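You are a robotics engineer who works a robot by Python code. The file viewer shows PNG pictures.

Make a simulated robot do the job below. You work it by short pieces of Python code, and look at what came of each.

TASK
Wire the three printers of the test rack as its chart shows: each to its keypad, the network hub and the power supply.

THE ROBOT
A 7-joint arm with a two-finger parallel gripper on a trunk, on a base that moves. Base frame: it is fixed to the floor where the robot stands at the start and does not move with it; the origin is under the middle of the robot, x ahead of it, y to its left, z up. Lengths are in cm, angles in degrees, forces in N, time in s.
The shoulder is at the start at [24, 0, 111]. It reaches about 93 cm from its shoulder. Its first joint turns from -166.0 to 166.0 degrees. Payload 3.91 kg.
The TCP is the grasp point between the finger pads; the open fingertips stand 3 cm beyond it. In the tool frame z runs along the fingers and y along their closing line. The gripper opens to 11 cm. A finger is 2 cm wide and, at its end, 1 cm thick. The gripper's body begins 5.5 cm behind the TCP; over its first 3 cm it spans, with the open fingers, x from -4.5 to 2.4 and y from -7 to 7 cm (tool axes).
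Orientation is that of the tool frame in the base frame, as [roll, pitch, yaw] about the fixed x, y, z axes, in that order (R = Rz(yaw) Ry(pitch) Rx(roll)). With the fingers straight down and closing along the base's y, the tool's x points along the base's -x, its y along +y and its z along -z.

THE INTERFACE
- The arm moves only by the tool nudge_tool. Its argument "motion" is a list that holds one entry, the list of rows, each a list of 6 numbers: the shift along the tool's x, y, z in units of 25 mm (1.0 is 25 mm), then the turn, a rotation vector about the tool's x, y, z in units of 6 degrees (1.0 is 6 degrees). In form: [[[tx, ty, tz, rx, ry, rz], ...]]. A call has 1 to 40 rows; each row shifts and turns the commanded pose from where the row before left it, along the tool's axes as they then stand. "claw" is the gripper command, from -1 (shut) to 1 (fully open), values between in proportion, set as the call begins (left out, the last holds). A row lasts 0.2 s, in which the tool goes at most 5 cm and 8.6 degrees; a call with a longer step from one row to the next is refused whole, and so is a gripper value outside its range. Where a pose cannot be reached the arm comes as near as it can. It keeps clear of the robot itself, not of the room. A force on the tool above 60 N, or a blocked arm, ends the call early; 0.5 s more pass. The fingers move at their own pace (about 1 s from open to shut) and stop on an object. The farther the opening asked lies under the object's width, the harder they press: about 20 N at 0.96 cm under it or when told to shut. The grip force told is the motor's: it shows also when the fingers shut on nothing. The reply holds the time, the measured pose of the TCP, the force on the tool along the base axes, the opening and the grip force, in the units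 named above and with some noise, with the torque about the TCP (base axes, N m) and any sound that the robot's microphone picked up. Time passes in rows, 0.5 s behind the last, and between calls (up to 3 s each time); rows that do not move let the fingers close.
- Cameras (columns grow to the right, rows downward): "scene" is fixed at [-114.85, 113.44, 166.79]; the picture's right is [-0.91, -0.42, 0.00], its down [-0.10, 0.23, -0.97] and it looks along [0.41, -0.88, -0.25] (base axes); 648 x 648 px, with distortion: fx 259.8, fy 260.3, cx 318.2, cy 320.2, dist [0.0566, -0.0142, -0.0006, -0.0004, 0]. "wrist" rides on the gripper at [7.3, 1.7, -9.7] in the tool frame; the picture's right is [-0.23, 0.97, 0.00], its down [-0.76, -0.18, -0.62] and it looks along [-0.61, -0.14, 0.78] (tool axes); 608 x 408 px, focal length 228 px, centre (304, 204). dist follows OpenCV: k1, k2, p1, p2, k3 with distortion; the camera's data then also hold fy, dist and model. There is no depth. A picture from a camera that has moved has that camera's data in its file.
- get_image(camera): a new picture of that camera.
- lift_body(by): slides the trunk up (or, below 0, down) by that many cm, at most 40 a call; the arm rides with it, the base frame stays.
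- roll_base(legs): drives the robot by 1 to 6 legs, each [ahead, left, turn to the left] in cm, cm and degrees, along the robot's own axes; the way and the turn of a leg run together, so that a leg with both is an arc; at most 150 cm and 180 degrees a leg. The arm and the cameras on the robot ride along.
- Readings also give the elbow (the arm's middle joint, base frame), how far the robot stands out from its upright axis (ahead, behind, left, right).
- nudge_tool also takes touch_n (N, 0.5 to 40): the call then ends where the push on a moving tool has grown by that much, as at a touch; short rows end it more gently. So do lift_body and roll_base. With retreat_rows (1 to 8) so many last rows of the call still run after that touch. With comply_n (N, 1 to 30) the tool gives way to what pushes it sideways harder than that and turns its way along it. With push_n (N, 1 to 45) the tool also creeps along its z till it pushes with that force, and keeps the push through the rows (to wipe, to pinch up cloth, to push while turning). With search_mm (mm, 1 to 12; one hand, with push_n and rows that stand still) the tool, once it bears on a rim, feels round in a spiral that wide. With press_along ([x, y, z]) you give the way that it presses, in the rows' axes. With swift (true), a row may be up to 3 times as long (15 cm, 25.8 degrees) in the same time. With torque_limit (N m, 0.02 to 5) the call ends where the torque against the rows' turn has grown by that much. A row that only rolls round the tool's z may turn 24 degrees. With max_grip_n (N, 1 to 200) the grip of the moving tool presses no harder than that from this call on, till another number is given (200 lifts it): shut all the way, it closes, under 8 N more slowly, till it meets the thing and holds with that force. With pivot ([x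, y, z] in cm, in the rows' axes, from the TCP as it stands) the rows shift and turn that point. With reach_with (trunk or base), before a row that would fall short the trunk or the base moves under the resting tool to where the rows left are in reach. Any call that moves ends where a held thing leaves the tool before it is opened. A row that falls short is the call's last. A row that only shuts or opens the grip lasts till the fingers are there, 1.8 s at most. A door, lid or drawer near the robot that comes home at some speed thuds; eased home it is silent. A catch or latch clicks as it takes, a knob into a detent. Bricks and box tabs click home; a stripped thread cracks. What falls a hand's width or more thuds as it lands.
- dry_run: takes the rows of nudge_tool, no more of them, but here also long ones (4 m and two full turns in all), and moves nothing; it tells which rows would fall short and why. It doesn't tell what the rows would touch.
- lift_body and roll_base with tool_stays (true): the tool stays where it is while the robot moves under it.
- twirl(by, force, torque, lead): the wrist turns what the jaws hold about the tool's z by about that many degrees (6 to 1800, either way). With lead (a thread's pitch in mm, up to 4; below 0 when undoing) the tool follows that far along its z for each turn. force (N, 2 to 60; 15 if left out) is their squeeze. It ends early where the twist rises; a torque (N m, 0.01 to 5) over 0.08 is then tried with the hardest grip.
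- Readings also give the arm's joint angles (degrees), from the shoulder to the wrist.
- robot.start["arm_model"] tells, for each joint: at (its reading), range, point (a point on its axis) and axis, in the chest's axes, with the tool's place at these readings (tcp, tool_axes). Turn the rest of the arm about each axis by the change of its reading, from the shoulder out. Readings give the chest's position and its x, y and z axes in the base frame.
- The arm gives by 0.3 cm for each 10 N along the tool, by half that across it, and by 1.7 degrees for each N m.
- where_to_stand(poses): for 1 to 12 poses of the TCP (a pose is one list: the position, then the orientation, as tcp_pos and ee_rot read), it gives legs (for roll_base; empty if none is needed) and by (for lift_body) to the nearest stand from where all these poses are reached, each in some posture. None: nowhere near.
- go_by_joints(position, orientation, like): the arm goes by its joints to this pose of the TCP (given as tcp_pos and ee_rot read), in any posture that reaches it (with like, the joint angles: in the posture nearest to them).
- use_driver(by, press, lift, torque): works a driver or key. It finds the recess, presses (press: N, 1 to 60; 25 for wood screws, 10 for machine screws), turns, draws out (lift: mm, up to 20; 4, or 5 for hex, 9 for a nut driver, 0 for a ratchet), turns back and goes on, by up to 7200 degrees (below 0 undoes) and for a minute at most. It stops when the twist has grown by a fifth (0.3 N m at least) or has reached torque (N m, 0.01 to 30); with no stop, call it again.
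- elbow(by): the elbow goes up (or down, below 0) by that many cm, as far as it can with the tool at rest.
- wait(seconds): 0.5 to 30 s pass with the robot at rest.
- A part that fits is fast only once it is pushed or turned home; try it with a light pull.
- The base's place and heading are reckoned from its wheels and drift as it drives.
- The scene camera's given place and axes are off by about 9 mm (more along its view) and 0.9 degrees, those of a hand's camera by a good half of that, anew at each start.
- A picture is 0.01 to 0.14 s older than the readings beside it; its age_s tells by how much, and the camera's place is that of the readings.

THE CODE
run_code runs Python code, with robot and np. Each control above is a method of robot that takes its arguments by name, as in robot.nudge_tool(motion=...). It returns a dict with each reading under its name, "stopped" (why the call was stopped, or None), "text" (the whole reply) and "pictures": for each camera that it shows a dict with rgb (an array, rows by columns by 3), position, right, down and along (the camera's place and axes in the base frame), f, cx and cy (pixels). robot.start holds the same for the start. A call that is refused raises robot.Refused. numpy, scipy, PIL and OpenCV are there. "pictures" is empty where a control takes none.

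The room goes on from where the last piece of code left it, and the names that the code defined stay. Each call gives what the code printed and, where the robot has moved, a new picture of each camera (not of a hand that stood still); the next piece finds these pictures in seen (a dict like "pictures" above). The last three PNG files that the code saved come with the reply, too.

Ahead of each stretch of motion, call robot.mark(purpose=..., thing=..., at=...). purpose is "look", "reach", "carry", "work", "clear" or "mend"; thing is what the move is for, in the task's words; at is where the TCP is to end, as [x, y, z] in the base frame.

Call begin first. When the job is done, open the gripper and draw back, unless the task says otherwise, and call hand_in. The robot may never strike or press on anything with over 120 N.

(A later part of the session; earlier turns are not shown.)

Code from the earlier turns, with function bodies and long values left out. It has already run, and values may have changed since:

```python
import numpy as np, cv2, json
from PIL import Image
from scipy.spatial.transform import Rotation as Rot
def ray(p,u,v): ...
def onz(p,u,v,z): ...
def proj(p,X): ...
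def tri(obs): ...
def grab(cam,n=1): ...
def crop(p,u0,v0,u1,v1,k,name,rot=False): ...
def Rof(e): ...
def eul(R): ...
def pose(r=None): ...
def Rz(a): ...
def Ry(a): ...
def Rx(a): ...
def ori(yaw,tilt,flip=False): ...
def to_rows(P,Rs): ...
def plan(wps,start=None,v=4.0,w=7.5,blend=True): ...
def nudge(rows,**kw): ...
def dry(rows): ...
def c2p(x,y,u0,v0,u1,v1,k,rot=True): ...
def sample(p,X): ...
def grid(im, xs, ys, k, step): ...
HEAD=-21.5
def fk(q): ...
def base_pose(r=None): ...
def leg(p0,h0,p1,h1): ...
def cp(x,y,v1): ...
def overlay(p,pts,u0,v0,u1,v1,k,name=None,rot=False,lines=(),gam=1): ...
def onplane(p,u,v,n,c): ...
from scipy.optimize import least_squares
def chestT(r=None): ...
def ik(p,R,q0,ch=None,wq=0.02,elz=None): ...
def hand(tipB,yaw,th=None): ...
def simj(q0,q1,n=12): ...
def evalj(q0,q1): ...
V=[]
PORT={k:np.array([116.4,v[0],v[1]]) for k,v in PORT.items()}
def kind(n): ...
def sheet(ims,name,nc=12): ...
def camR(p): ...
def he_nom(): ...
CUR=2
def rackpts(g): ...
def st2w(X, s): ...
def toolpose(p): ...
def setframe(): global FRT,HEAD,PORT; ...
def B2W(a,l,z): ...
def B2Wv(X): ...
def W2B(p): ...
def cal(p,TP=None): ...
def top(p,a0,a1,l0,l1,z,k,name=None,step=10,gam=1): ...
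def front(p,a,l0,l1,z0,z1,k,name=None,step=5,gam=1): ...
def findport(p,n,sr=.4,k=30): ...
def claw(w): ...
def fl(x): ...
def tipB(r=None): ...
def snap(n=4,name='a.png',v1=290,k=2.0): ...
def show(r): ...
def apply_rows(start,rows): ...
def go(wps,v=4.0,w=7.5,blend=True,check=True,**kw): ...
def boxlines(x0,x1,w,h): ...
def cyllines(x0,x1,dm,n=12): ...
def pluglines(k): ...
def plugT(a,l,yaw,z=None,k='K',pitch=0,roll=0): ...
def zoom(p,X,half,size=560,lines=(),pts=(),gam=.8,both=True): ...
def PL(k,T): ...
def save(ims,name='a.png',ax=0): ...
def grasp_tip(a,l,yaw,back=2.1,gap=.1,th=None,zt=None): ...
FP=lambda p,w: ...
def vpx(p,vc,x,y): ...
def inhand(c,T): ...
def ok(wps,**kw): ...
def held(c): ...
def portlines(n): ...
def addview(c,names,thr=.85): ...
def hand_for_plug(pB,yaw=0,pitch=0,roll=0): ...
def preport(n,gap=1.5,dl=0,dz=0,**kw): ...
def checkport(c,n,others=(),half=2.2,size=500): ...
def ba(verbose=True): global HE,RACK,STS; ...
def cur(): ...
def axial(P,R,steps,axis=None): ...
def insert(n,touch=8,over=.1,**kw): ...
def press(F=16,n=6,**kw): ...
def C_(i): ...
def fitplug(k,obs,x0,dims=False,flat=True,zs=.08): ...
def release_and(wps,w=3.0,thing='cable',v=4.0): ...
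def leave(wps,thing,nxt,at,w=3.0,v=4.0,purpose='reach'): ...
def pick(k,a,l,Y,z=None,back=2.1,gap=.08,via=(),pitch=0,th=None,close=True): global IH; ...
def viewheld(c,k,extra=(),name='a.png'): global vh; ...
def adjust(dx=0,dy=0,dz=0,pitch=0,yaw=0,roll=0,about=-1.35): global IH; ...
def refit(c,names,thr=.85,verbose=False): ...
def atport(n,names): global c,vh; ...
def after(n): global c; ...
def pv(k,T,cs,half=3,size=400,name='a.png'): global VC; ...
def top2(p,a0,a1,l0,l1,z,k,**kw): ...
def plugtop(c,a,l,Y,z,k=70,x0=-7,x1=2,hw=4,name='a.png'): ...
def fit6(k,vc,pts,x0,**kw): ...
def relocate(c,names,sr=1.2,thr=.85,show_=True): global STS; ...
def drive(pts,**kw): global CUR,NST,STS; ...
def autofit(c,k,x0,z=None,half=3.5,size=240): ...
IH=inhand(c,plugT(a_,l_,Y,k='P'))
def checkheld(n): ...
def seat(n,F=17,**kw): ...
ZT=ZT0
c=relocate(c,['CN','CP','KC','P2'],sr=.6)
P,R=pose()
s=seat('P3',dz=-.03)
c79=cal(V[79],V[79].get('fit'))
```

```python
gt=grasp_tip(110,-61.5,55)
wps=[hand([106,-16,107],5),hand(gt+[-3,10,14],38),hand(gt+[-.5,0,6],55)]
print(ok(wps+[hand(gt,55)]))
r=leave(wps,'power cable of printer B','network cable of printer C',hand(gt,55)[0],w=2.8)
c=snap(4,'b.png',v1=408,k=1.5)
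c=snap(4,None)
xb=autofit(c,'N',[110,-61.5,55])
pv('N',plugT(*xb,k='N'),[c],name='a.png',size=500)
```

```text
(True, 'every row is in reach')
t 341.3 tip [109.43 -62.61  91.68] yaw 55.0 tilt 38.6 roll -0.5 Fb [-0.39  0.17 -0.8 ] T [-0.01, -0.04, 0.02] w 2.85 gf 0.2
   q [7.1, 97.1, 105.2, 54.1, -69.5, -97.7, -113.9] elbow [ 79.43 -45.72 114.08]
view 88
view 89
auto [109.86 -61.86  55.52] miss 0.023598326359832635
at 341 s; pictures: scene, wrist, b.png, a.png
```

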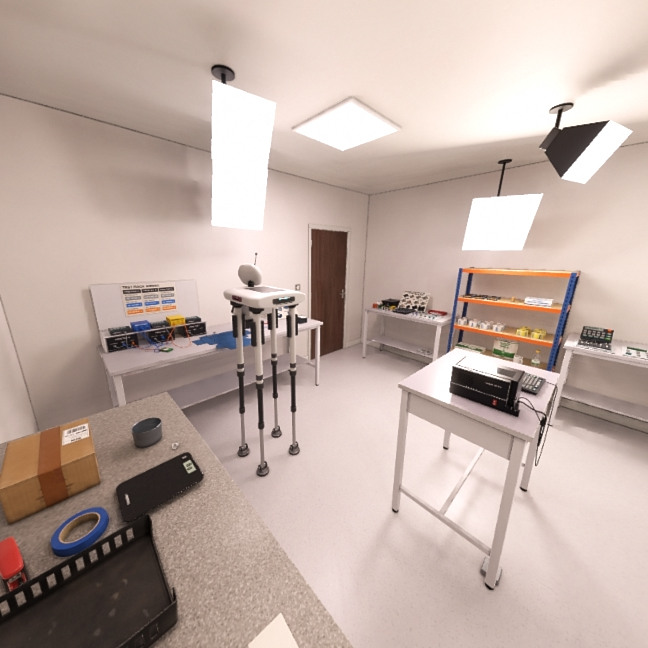

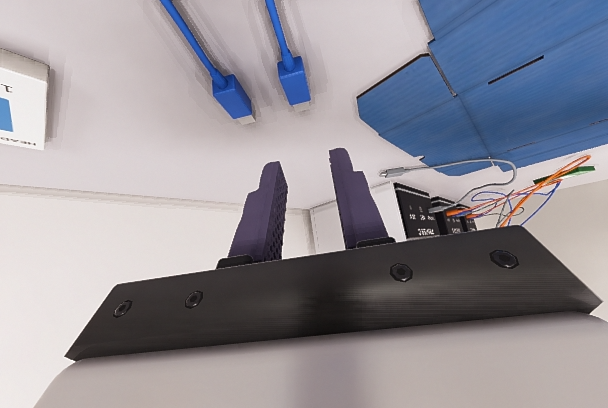

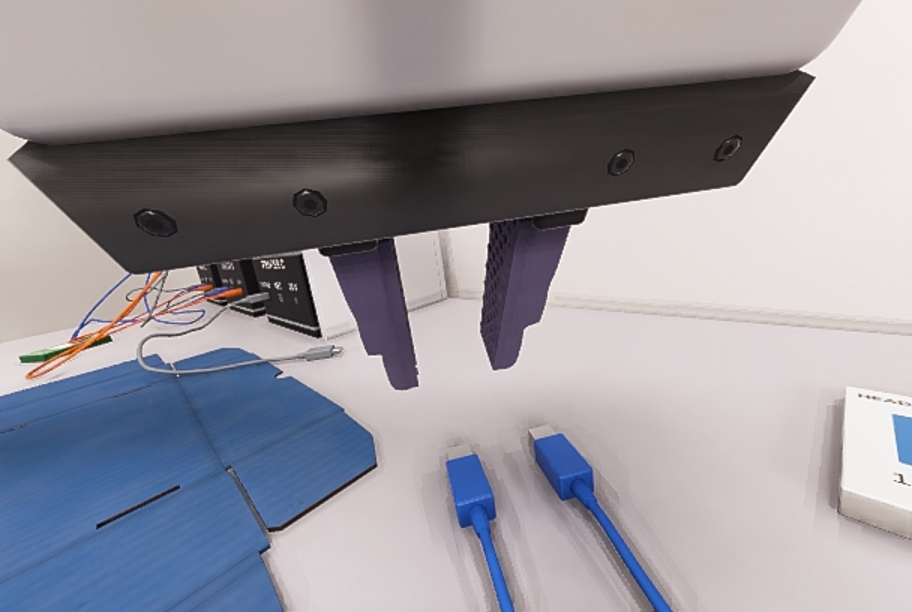

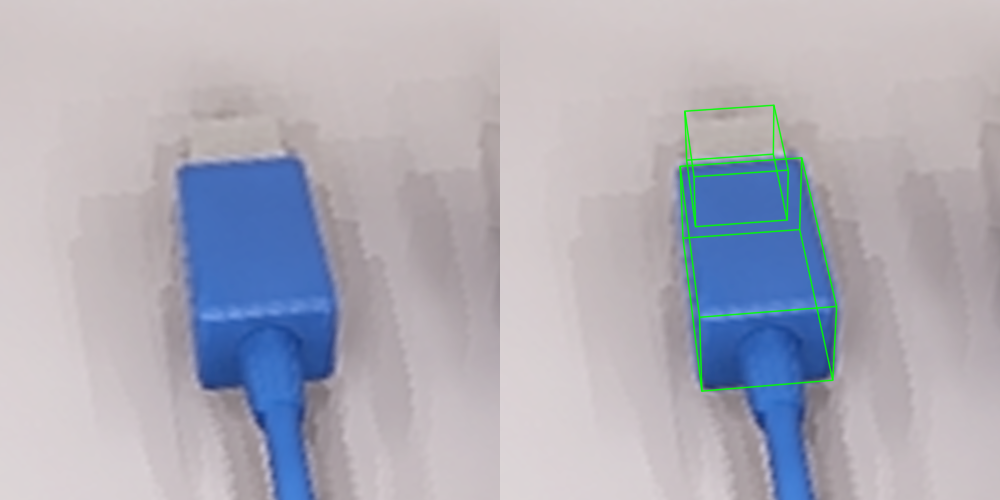

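```python
r=pick('N',*xb,gap=.1)
```

```text
t 344.2 tip [108.96 -63.09  85.82] yaw 55.3 tilt 38.0 roll -0.4 Fb [-0.07  0.19 -0.2 ] T [-0.04, 0.0, -0.01] w 2.85 gf 0.1
   q [8.3, 93.4, 108.2, 52.7, -69.4, -94.1, -116.5] elbow [ 79.28 -46.62 110.87]
t 345.1 tip [108.96 -63.07  85.83] yaw 55.3 tilt 38.0 roll -0.4 Fb [1.08 0.   1.  ] T [-0.02, -0.03, 0.0] w 1.51 gf 20.0
   q [8.3, 93.4, 108.2, 52.7, -69.4, -94.1, -116.5] elbow [ 79.28 -46.62 110.87]
    mean force: [-0.06, 0.0, -0.02]
view 90
IH [-1.09  0.    4.08]
at 345 s; pictures: scene, wrist, a.png
```

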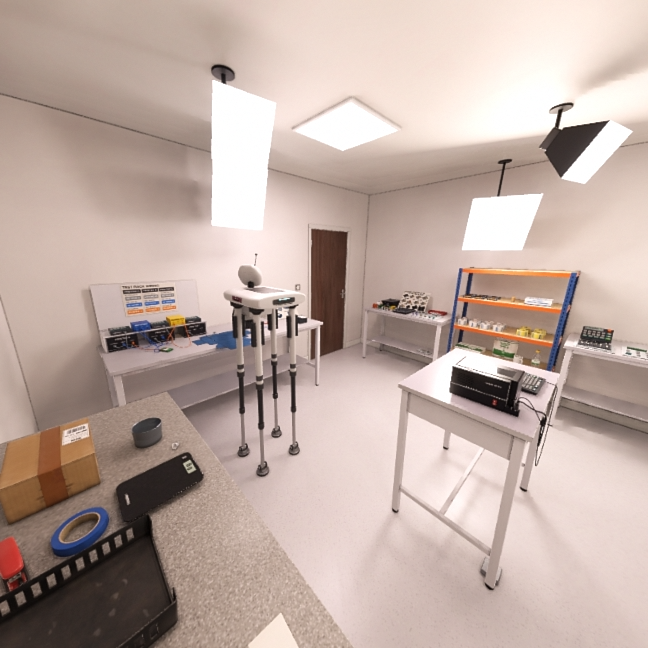

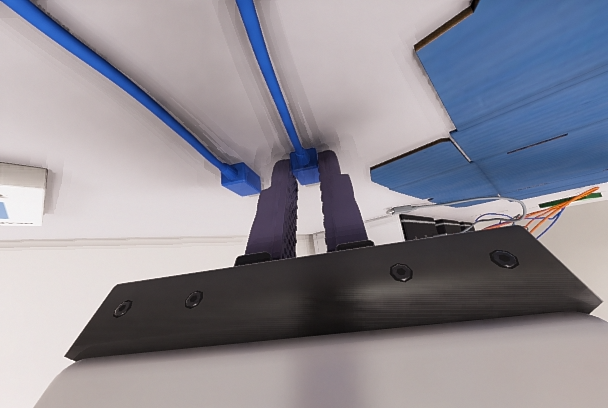

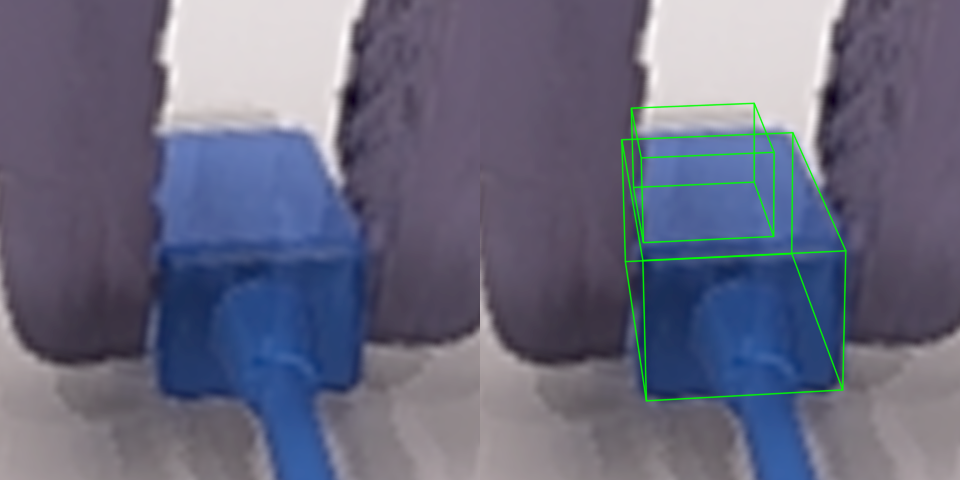

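```python
adjust(0,.03,.03)
ims=[]
X=B2W(101,-77,ZT+.3)
for i,v in enumerate(V):
    cc=cal(v,v.get('fit')); d=X-np.array(cc['position']); 
    if d@np.array(cc['along'])<=0: continue
    u=proj(cc,X)
    if 0<u[0]<608 and 0<u[1]<290: print(i,np.round(u),round(np.linalg.norm(d)),round(cc['position'][2]))
```

```text
0 [159. 243.] 123 107
1 [159. 243.] 123 107
2 [448. 214.] 125 97
3 [449. 227.] 123 91
4 [449. 227.] 123 91
5 [ 53. 259.] 134 101
13 [230. 248.] 117 96
14 [233. 259.] 117 91
40 [251. 219.] 77 107
41 [312. 160.] 45 107
47 [284. 247.] 87 115
52 [ 40. 243.] 88 119
53 [262. 231.] 85 98
54 [265. 249.] 84 91
61 [299. 239.] 115 97
62 [299. 240.] 115 97
63 [299. 239.] 115 97
64 [299. 240.] 115 97
65 [383. 235.] 115 91
68 [377. 190.] 54 98
69 [406. 218.] 55 91
73 [172. 211.] 85 116
79 [121. 205.] 66 104
82 [392. 197.] 55 96
83 [404. 218.] 54 92
at 345 s; pictures: none, as the robot has not moved
```

```python
ims=[zoom(cal(V[i],V[i].get('fit')),X,9,size=480,both=False,gam=1.2)[0] for i in (41,79)]
save(ims,'a.png')
```

```text
at 345 s; pictures: a.png
```

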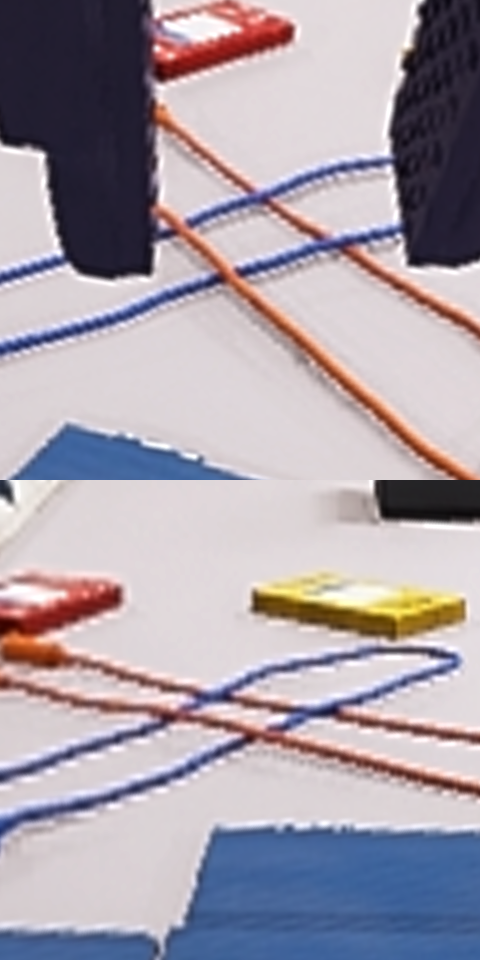

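```python
robot.mark(purpose='carry',thing='network cable of printer C',at=fl(hand_for_plug(PORT['CN'])[0]))
r=go([hand([109.3,-61.5,89.5],55),hand([108,-44,92],46),hand([107.5,-27,94],16),preport('CN',3.6,dl=-.5,dz=.8,yaw=3),preport('CN',1.5)],v=3.0)
snap(3,None); c=snap(4,'b.png',v1=408,k=1.5)
c=relocate(c,['CP'],sr=.6); checkheld('CN')
p=grab('scene',4); crop(p,130,280,330,400,5,'c.png')
```

```text
t 349.3 tip [112.03 -19.15  90.45] yaw 0.3 tilt 38.1 roll 0.2 Fb [ 0.19 -0.46 -0.8 ] T [-0.02, 0.0, 0.01] w 1.51 gf 19.8
   q [-61.6, 100.7, 104.0, 88.2, -79.8, -43.1, -35.2] elbow [ 63.99  -8.66 116.22]
view 91
view 92
CP [0.1  0.13] 0.95; 
CP [0. 0.] 0.95; 
frame shift [ 0.33 -0.06  0.09] sd [0.45 0.13 0.65] res 0.005912776823407739
plug tip - port [-1.9   0.08  0.25] axis [57.3  0.3  0.1]
at 349 s; pictures: scene, wrist, b.png, a.png, c.png
```

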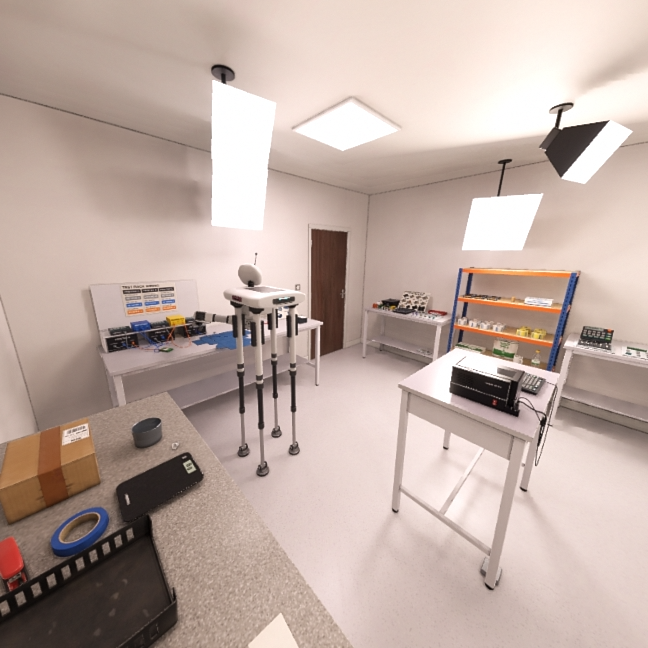

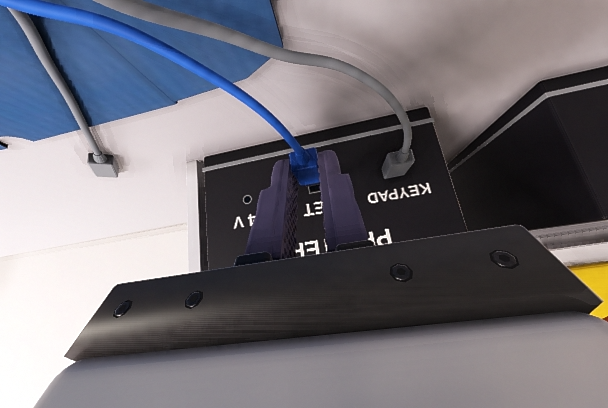

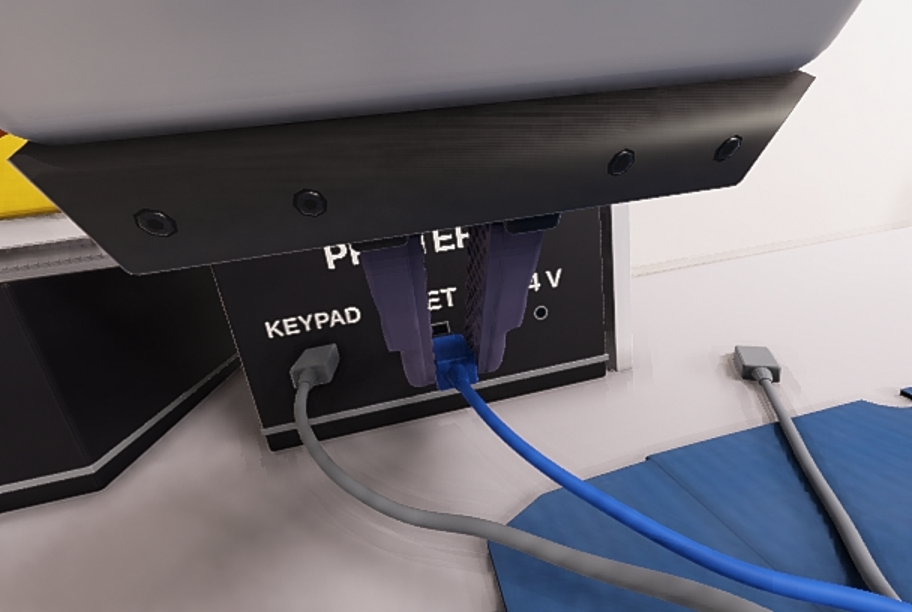

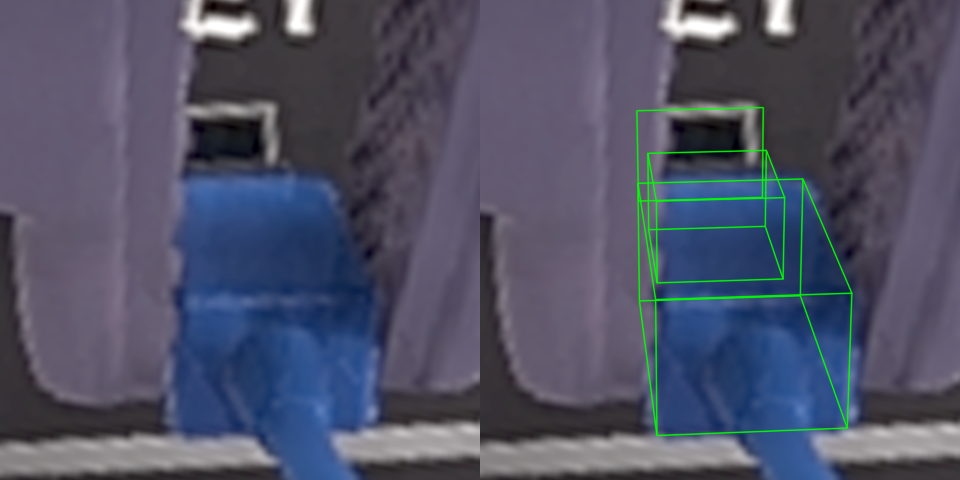

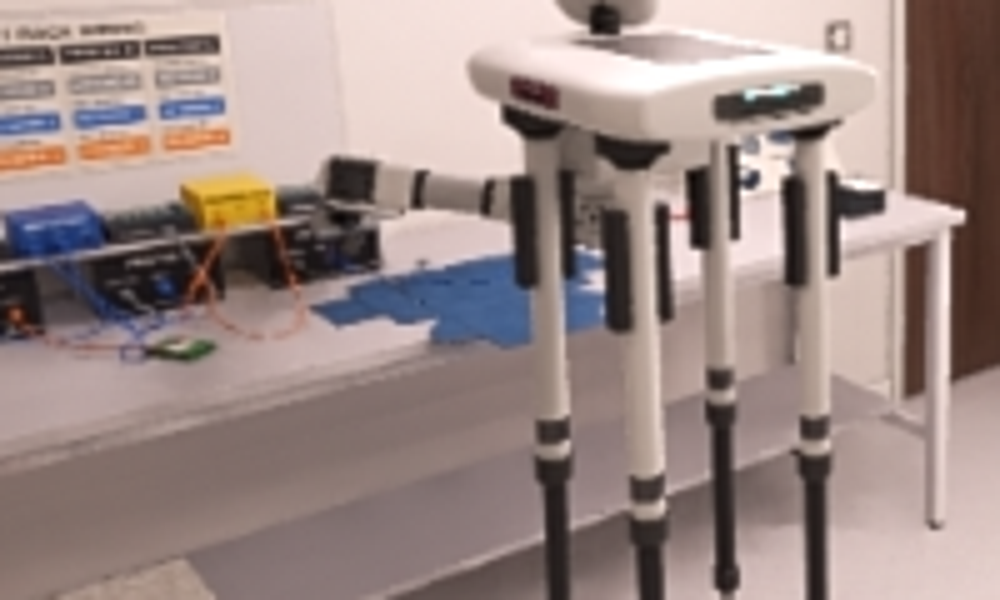

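```python
STS[CUR]-=np.array([0.33,-0.06,0.09]); setframe()
c=snap(4,None)
for v in V[-3:]:
    P,R=toolpose(v); print(W2B(P+3*R[:,2]))
checkheld('CN')
Pc,Rc=preport('CN',1.5); print('cmd',W2B(Pc+3*Rc[:,2]))
print(findport(c,'CP',sr=.5,k=30)[1]-PORT['CP'])
```

```text
view 93
[112.   -19.18  90.36]
[112.   -19.18  90.36]
[112.   -19.18  90.36]
plug tip - port [-1.52  0.02  0.25] axis [57.3   0.39  0.1 ]
cmd [112.02 -19.17  90.11]
[0.   0.1  0.13]
at 349 s; pictures: a.png
```

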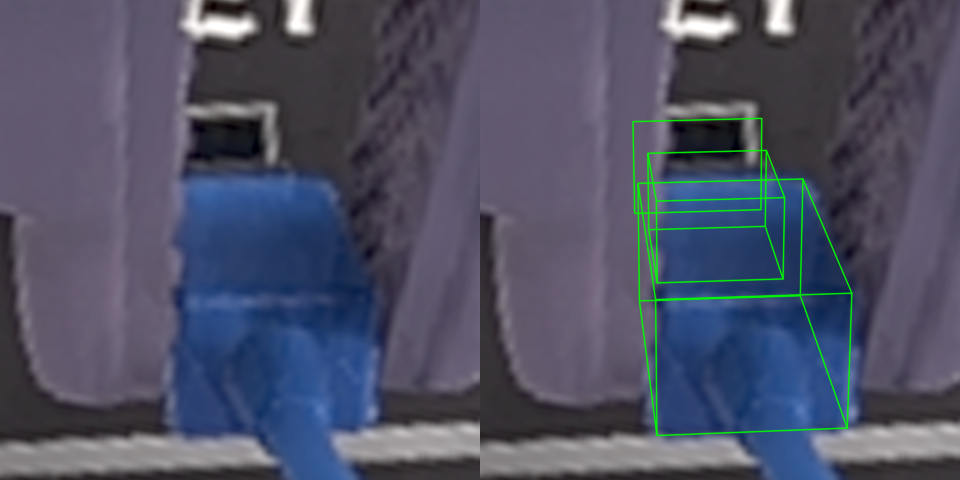

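```python
c=refit(c,['CP'])
robot.mark(purpose='work',thing='network cable of printer C',at=fl(hand_for_plug(PORT['CN'])[0]))
r=go([preport('CN',.55,dz=.05)],v=.5,blend=False)
atport('CN',['CP'])
```

```text
CP [0.1  0.13] 0.96; 
pose shift [-0.06 -0.07 -0.1 ] res 0.06950188981130623
t 350.2 tip [112.94 -18.87  90.17] yaw -0.2 tilt 37.7 roll -0.2 Fb [0.69 1.24 0.8 ] T [0.03, 0.0, -0.02] w 1.51 gf 20.4
   q [-60.2, 99.6, 103.5, 85.0, -81.8, -43.5, -31.8] elbow [ 64.36  -8.84 115.75]
view 94
CP [0.1  0.03] 0.95; 
pose shift [-0.04 -0.07 -0.02] res 0.06094886016944656
plug tip - port [-0.59  0.16 -0.01] axis [57.3  -0.14 -0.28]
at 350 s; pictures: scene, wrist, a.png
```

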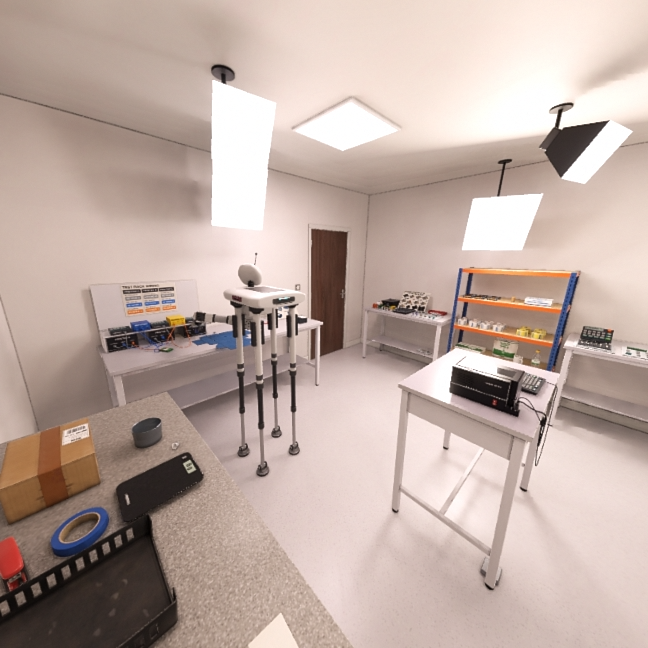

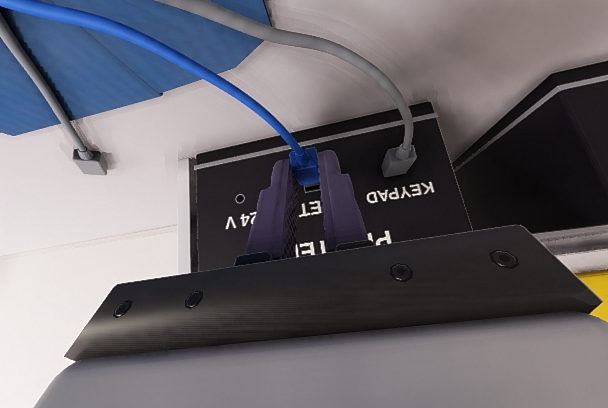

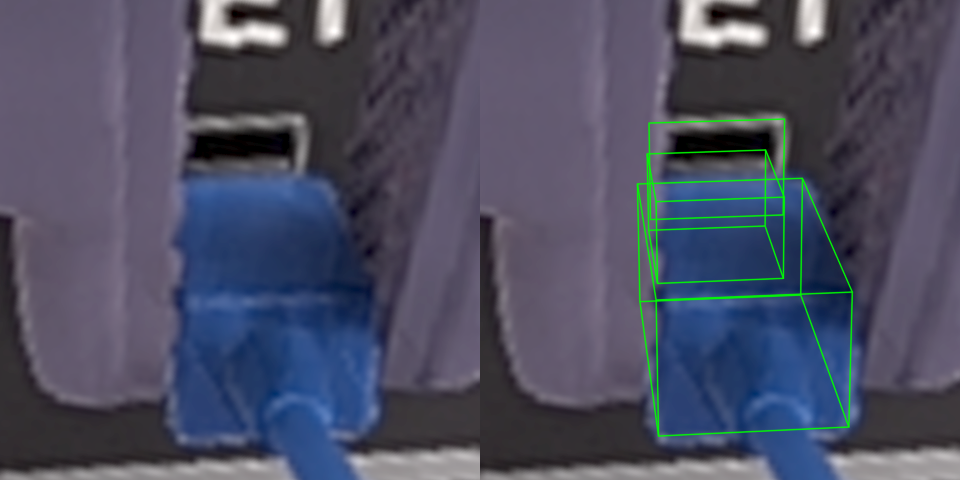

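```python
s=seat('CN',dl=.04,dz=.02); print(s); after('CN')
```

```text
t 353.1 tip [114.4  -19.13  90.06] yaw -0.2 tilt 37.7 roll 0.2 Fb [ 0.8   0.43 -0.5 ] T [0.0, 0.0, -0.01] w 1.51 gf 20.1
   q [-58.0, 98.6, 103.0, 81.6, -82.2, -44.2, -30.0] elbow [ 65.58  -9.58 115.19]
    stopped in row 11: the force on the tool changed by as much as was asked; the commanded pose now lies on the row's line, as far along as the tool got
body front - port [-0.52  0.04 -0.06]
t 354.9 tip [114.89 -19.06  90.08] yaw -0.3 tilt 37.3 roll 0.1 Fb [-14.19  -1.7    3.2 ] T [0.1, 0.28, -0.06] w 1.51 gf 20.3
   q [-57.0, 98.0, 102.6, 79.6, -83.2, -44.9, -28.4] elbow [ 66.25 -10.13 114.74]
    mean force: [-9.79, 3.25, 2.38]
    heard: snap
body front - port [-0.04  0.11 -0.04]
True
view 95
at 355 s; pictures: scene, wrist, a.png
```

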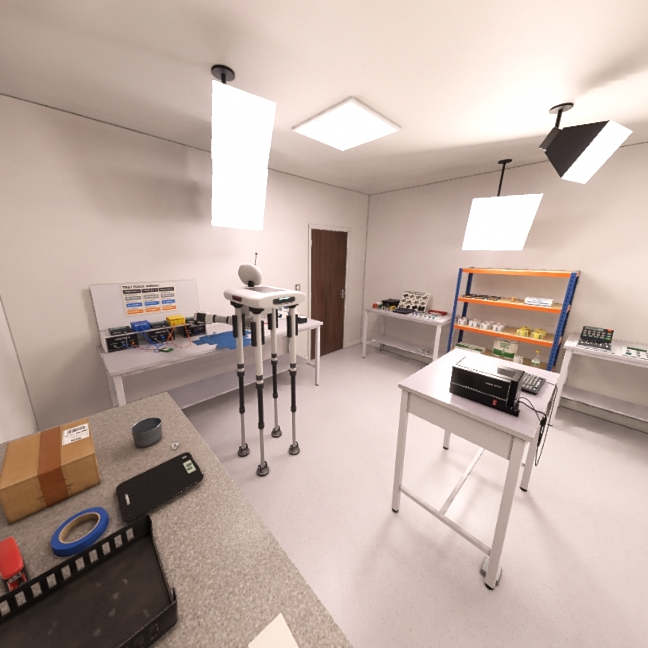

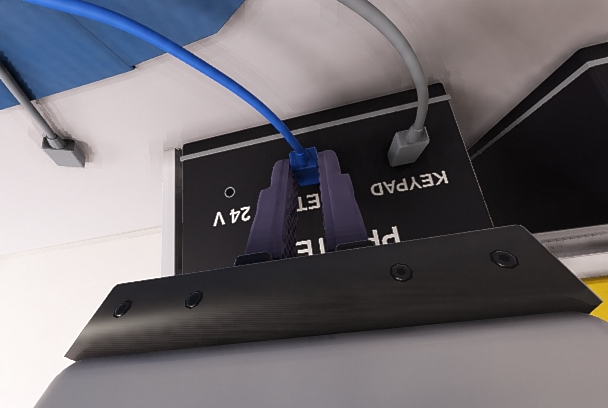

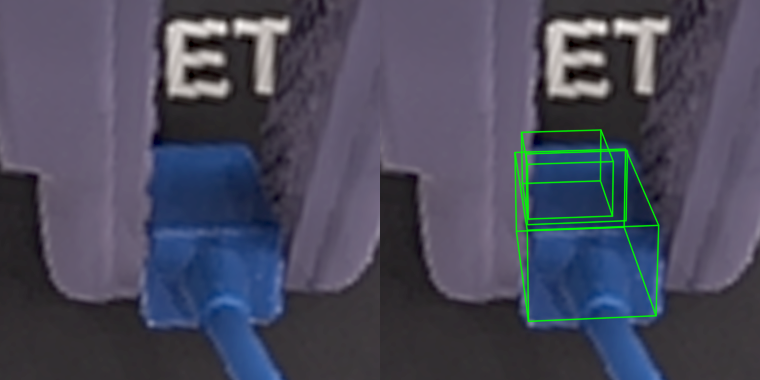

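```python
gt=grasp_tip(113.8,-84.5,-35)
wps=[hand([106,-23,98],-8),hand([104,-50,104],-42,34)]
r=leave(wps,'network cable of printer C','power cable of printer C',hand(gt,-35)[0],w=2.7)
c=snap(4,'b.png',v1=408,k=1.5)
top(c,80,130,-105,-35,ZT+.4,12,'a.png',step=5)
```

```text
t 359.0 tip [104.81 -49.97 103.62] yaw -41.4 tilt 34.3 roll 0.6 Fb [ 0.65 -0.28  0.1 ] T [0.0, 0.01, 0.0] w 2.71 gf 0.0
   q [-47.4, 107.7, 86.8, 98.8, -100.8, -56.7, -11.9] elbow [ 69.58 -15.11 121.77]
view 96
at 359 s; pictures: scene, wrist, b.png, a.png
```

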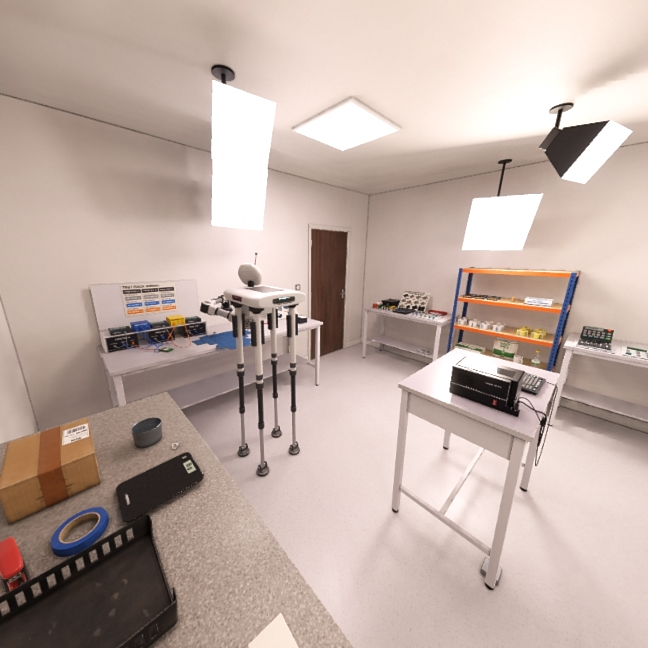

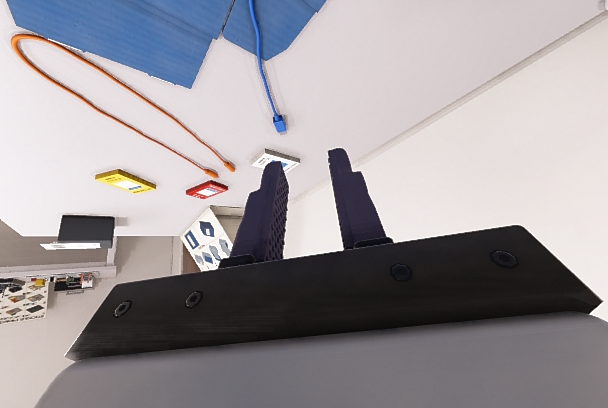

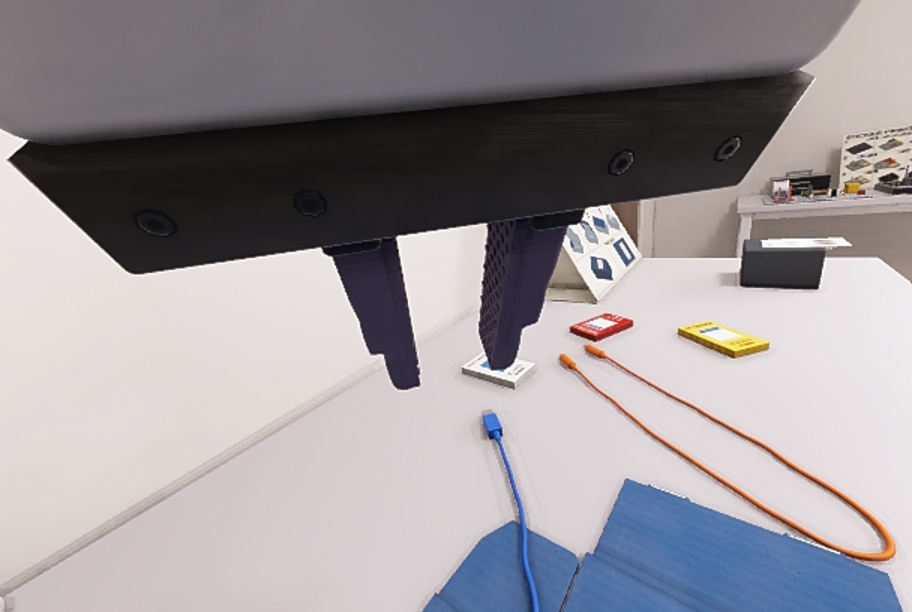

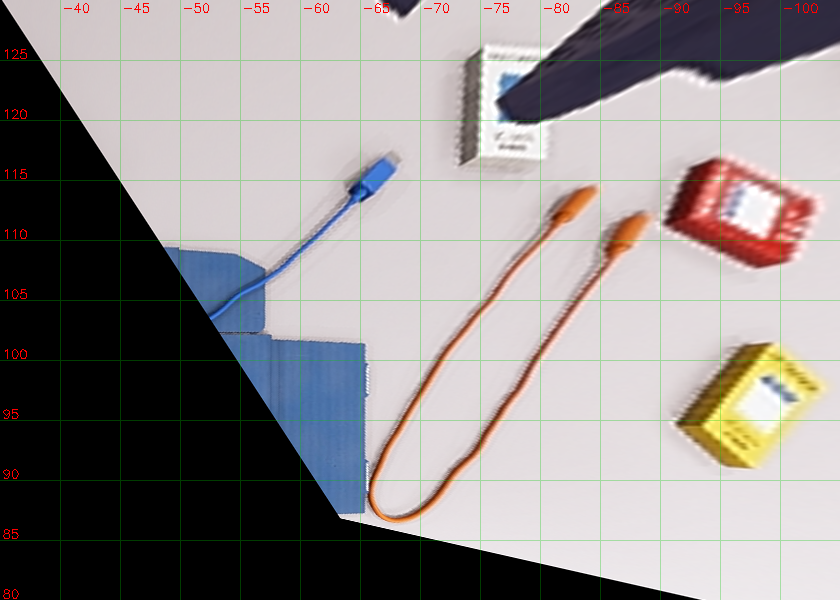

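```python
xo=autofit(c,'P',[114,-84,-42])
gt=grasp_tip(*xo)
wps=[hand(gt+[-2,7,9],-42),hand(gt+[0,0,5],xo[2])]
print(ok(wps+[hand(gt,xo[2])]))
r=go(wps)
c=snap(4,'b.png',v1=408,k=1.5)
xo=autofit(c,'P',xo)
pv('P',plugT(*xo,k='P'),[c],name='a.png',size=450)
```

```text
auto [113.78 -83.37 -42.62] miss 0.03415659485023647
(True, 'every row is in reach')
t 361.5 tip [112.6  -82.5   91.02] yaw -42.6 tilt 38.2 roll -0.2 Fb [ 0.52 -0.22 -0.6 ] T [-0.01, -0.03, -0.01] w 2.71 gf 0.0
   q [4.5, 93.9, 99.6, 54.1, -86.8, -47.9, -19.9] elbow [ 79.83 -44.3  112.54]
view 97
auto [113.88 -83.8  -43.38] miss 0.012007308796658836
at 362 s; pictures: scene, wrist, b.png, a.png
```

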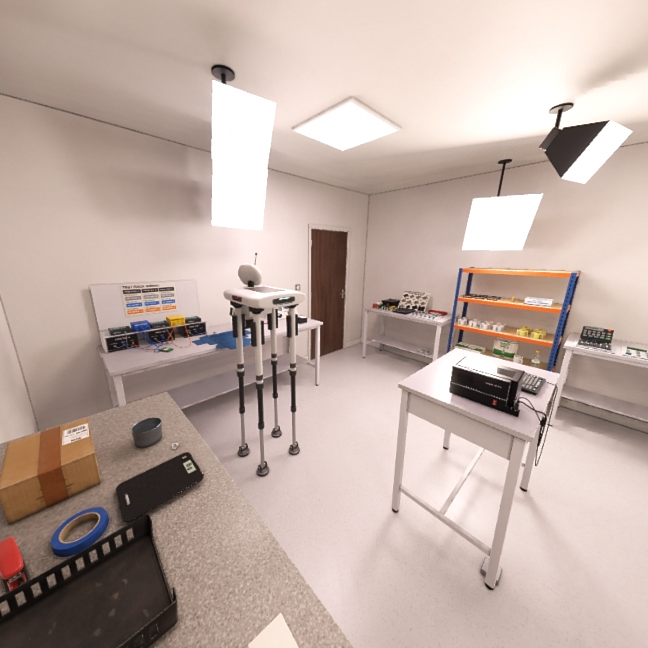

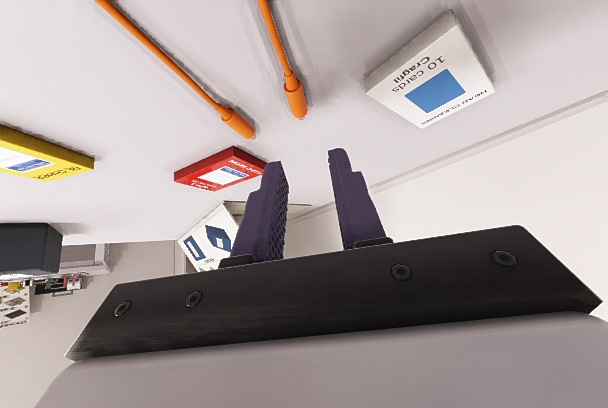

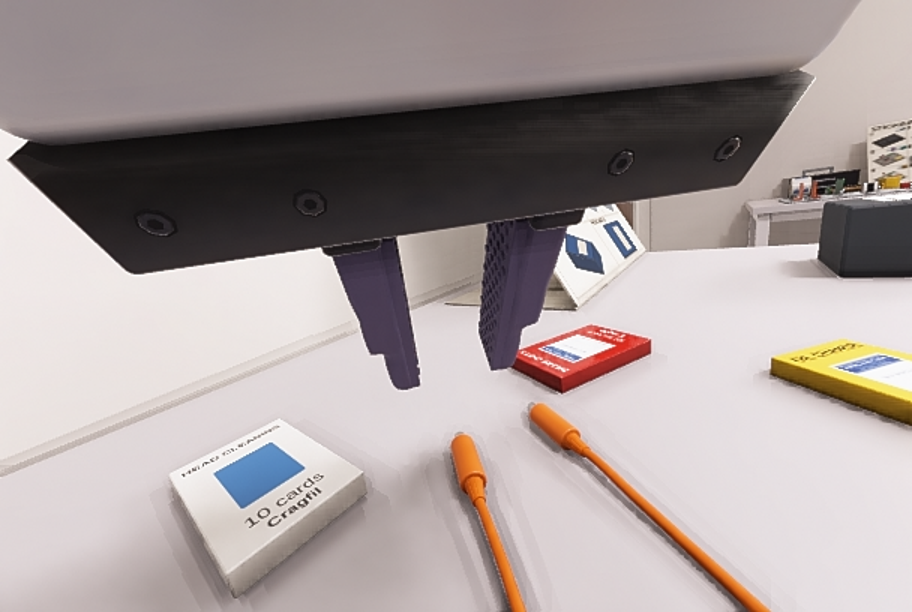

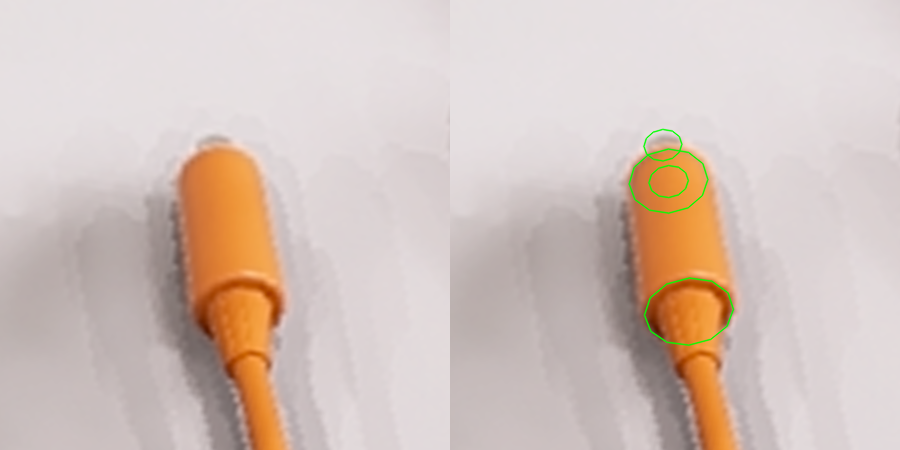

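```python
r=pick('P',*xo,gap=.1)
```

```text
t 364.3 tip [112.68 -83.05  86.  ] yaw -43.5 tilt 38.2 roll -0.2 Fb [ 0.89 -0.61  0.  ] T [-0.02, 0.01, 0.0] w 2.71 gf 0.0
   q [6.2, 89.6, 101.2, 51.1, -85.8, -44.0, -18.1] elbow [ 79.52 -45.49 109.64]
t 365.1 tip [112.68 -83.05  85.99] yaw -43.7 tilt 38.2 roll -0.2 Fb [ 0.28 -0.43 -0.1 ] T [0.01, 0.03, -0.01] w 1.04 gf 19.7
   q [6.2, 89.6, 101.2, 51.1, -85.8, -44.0, -18.0] elbow [ 79.52 -45.49 109.64]
    mean force: [0.12, -0.06, 0.04]
view 98
IH [-0.83  0.    4.07]
at 365 s; pictures: scene, wrist, a.png
```

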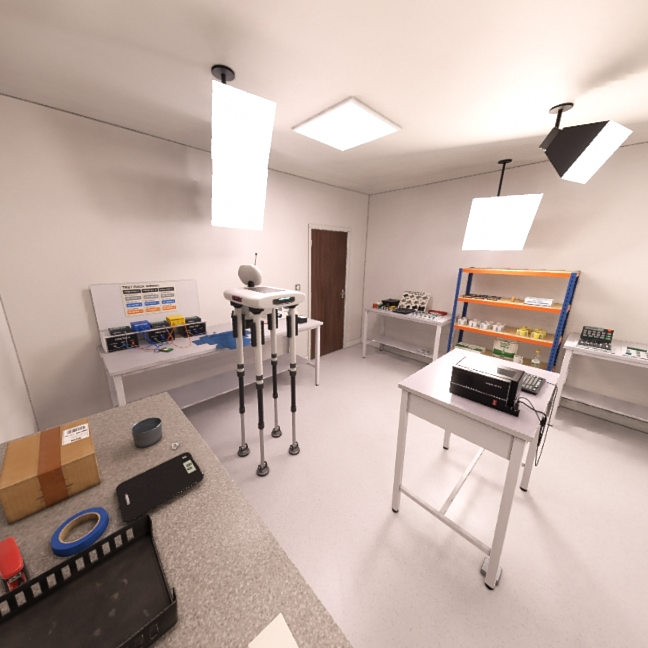

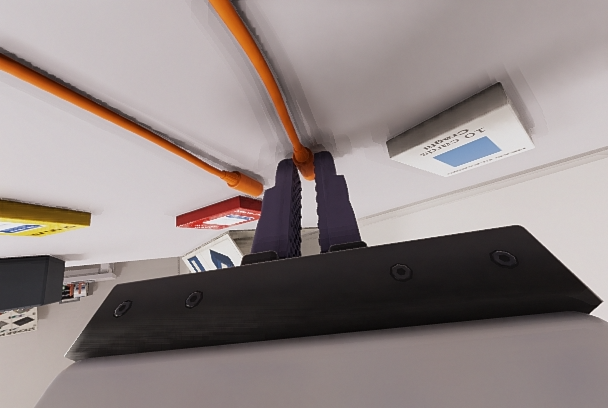

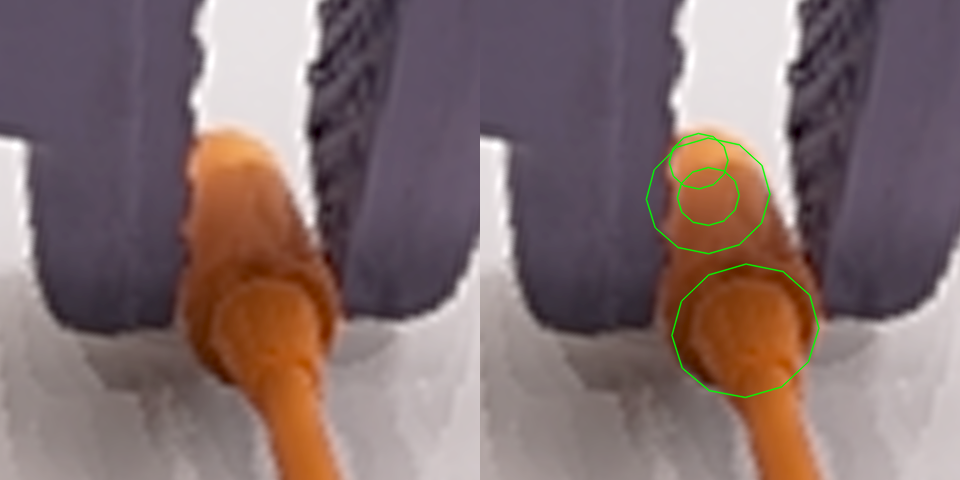

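```python
adjust(0,.035,.04)
robot.mark(purpose='carry',thing='power cable of printer C',at=fl(hand_for_plug(PORT['CP'])[0]))
r=go([hand([111,-81,93],-43),hand([104,-68,106],-30),hand([104,-45,104],-12),preport('CP',4.5,dl=-1.0,dz=2,yaw=-2),preport('CP',2.6),preport('CP',1.3)],v=3.5)
c=snap(4,'b.png',v1=408,k=1.5)
checkheld('CP')
p=grab('scene',4); crop(p,130,280,330,400,5,'c.png')
```

```text
t 370.6 tip [113.14 -25.4   90.75] yaw -0.0 tilt 38.2 roll 0.6 Fb [-0.24 -0.2  -0.6 ] T [-0.01, -0.01, -0.01] w 1.04 gf 19.5
   q [-57.4, 93.1, 94.8, 89.8, -69.1, -54.1, -40.2] elbow [ 66.21  -9.52 112.14]
view 99
plug tip - port [-1.08 -0.25  0.48] axis [57.3  -0.02 -0.06]
at 371 s; pictures: scene, wrist, b.png, a.png, c.png
```

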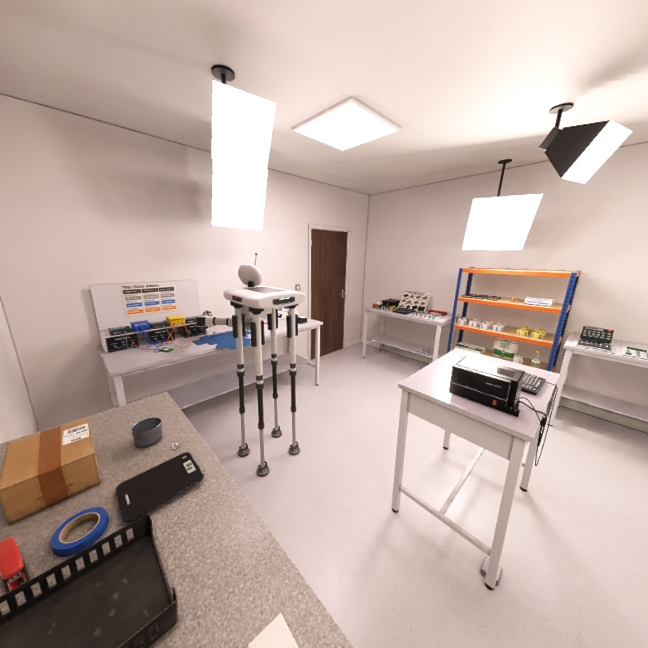

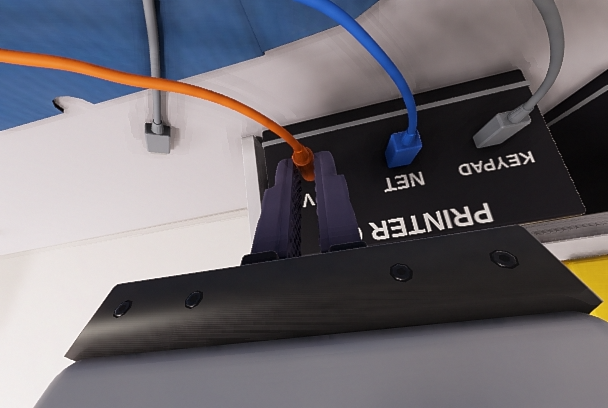

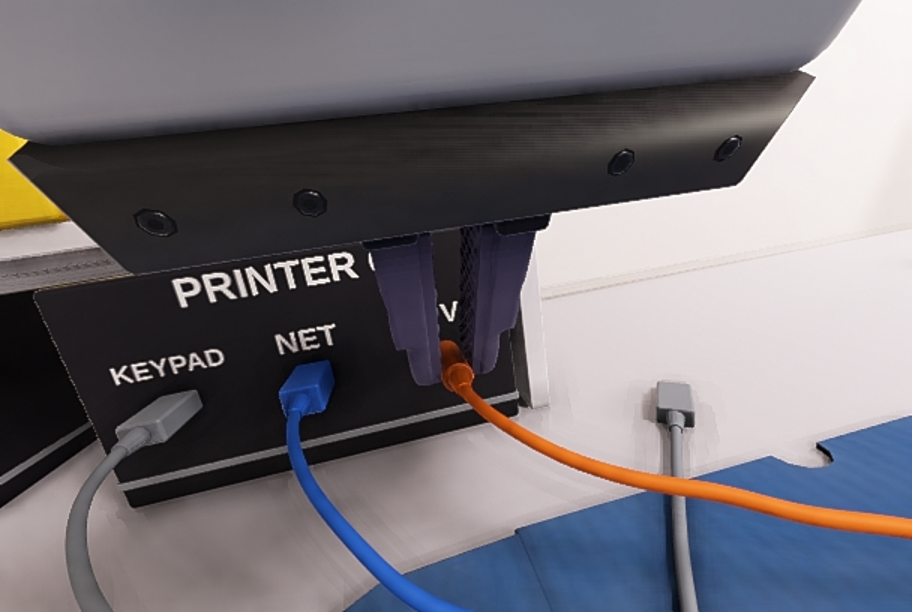

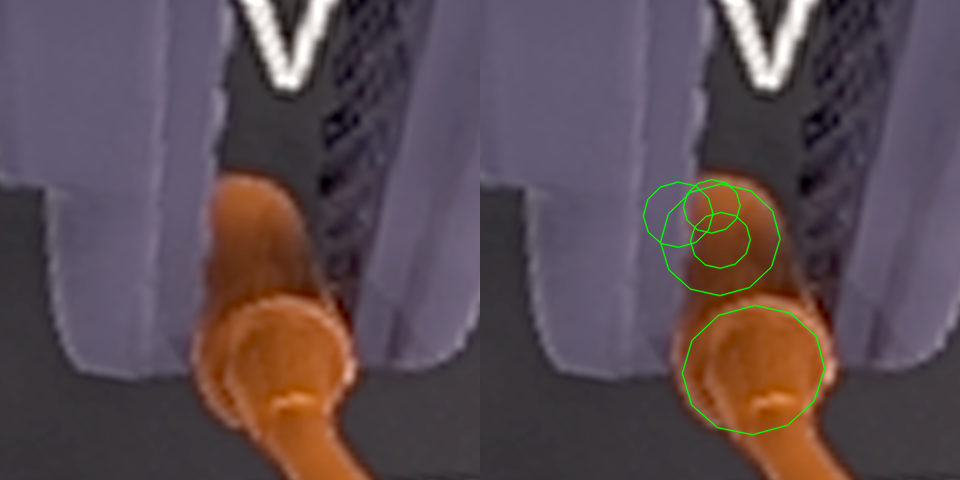

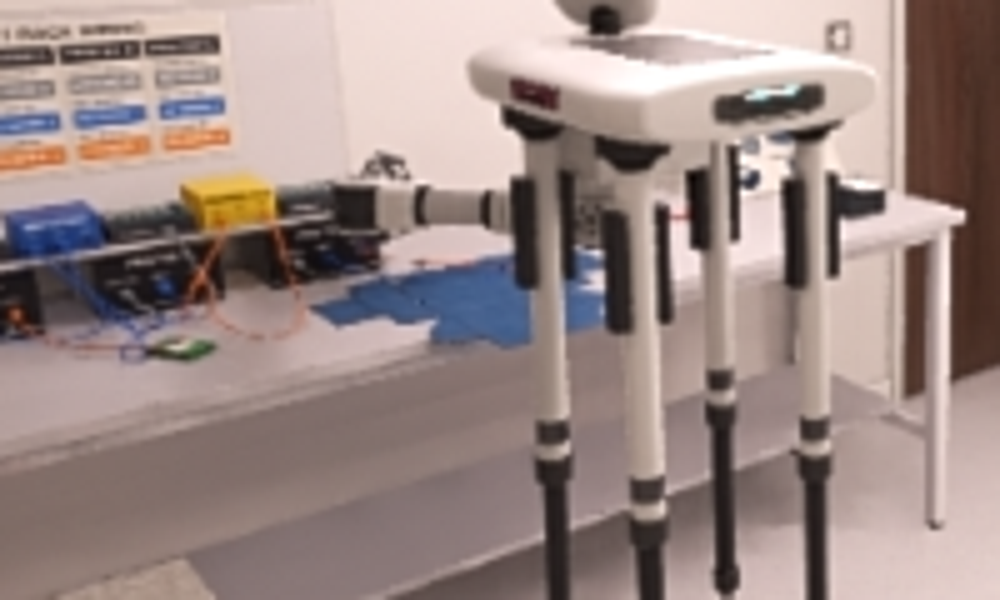

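```python
def facepatch(c,l,z,hl,hz,k=30,a=116.44):
    ls=l+hl-np.arange(int(2*hl*k)+1)/k; zs=z+hz-np.arange(int(2*hz*k)+1)/k
    L,Z=np.meshgrid(ls,zs); return sample(c,B2Wv(np.stack([np.full_like(L,a),L,Z],-1)))
def marks(c,cref,M,sr=.5,k=30):
    """M: (l,z,hl,hz) patches of lettering; refine this view's pose on them"""
    raw=c['raw']; P,R=toolpose(raw); obs=[]; ims=[]
    for l,z,hl,hz in M:
        T=cv2.cvtColor(facepatch(cref,l,z,hl,hz,k),cv2.COLOR_RGB2GRAY); I0=facepatch(c,l,z,hl+sr,hz+sr,k); I=cv2.cvtColor(I0,cv2.COLOR_RGB2GRAY)
        m=cv2.matchTemplate(I,T,cv2.TM_CCOEFF_NORMED); _,sc,_,(x,y)=cv2.minMaxLoc(m)
        dl,dz=sr-x/k,sr-y/k; print((l,z),'shift',round(dl,2),round(dz,2),round(sc,2))
        if sc>.8: obs.append((B2W(116.44,l,z),proj(c,B2W(116.44,l+dl,z+dz))))
    def f(x):
        cc=cal(raw,(P+x[:3],R@Rot.from_rotvec(x[3:],degrees=True).as_matrix()))
        return np.concatenate([(proj(cc,X)-uv)/.3 for X,uv in obs]+[x[:3]/.15,x[3:]/.12])
    x=least_squares(f,np.zeros(6),loss='soft_l1',f_scale=2).x; raw['fit']=(P+x[:3],R@Rot.from_rotvec(x[3:],degrees=True).as_matrix())
    print('pose shift',Rz(HEAD).T@x[:3],'res',np.abs(f(x)[:-6]*.3).max() if obs else None); return cal(raw,raw['fit'])
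c86=cal(V[86],V[86]['fit']); 
i1=facepatch(c86,-20,91.5,11,5,40); i2=facepatch(c,-20,91.5,11,5,40)
Image.fromarray(np.vstack([grid(i1,(-9,-31),(96.5,86.5),40,2),grid(i2,(-9,-31),(96.5,86.5),40,2)])).save('a.png')
```

```text
at 371 s; pictures: a.png
```

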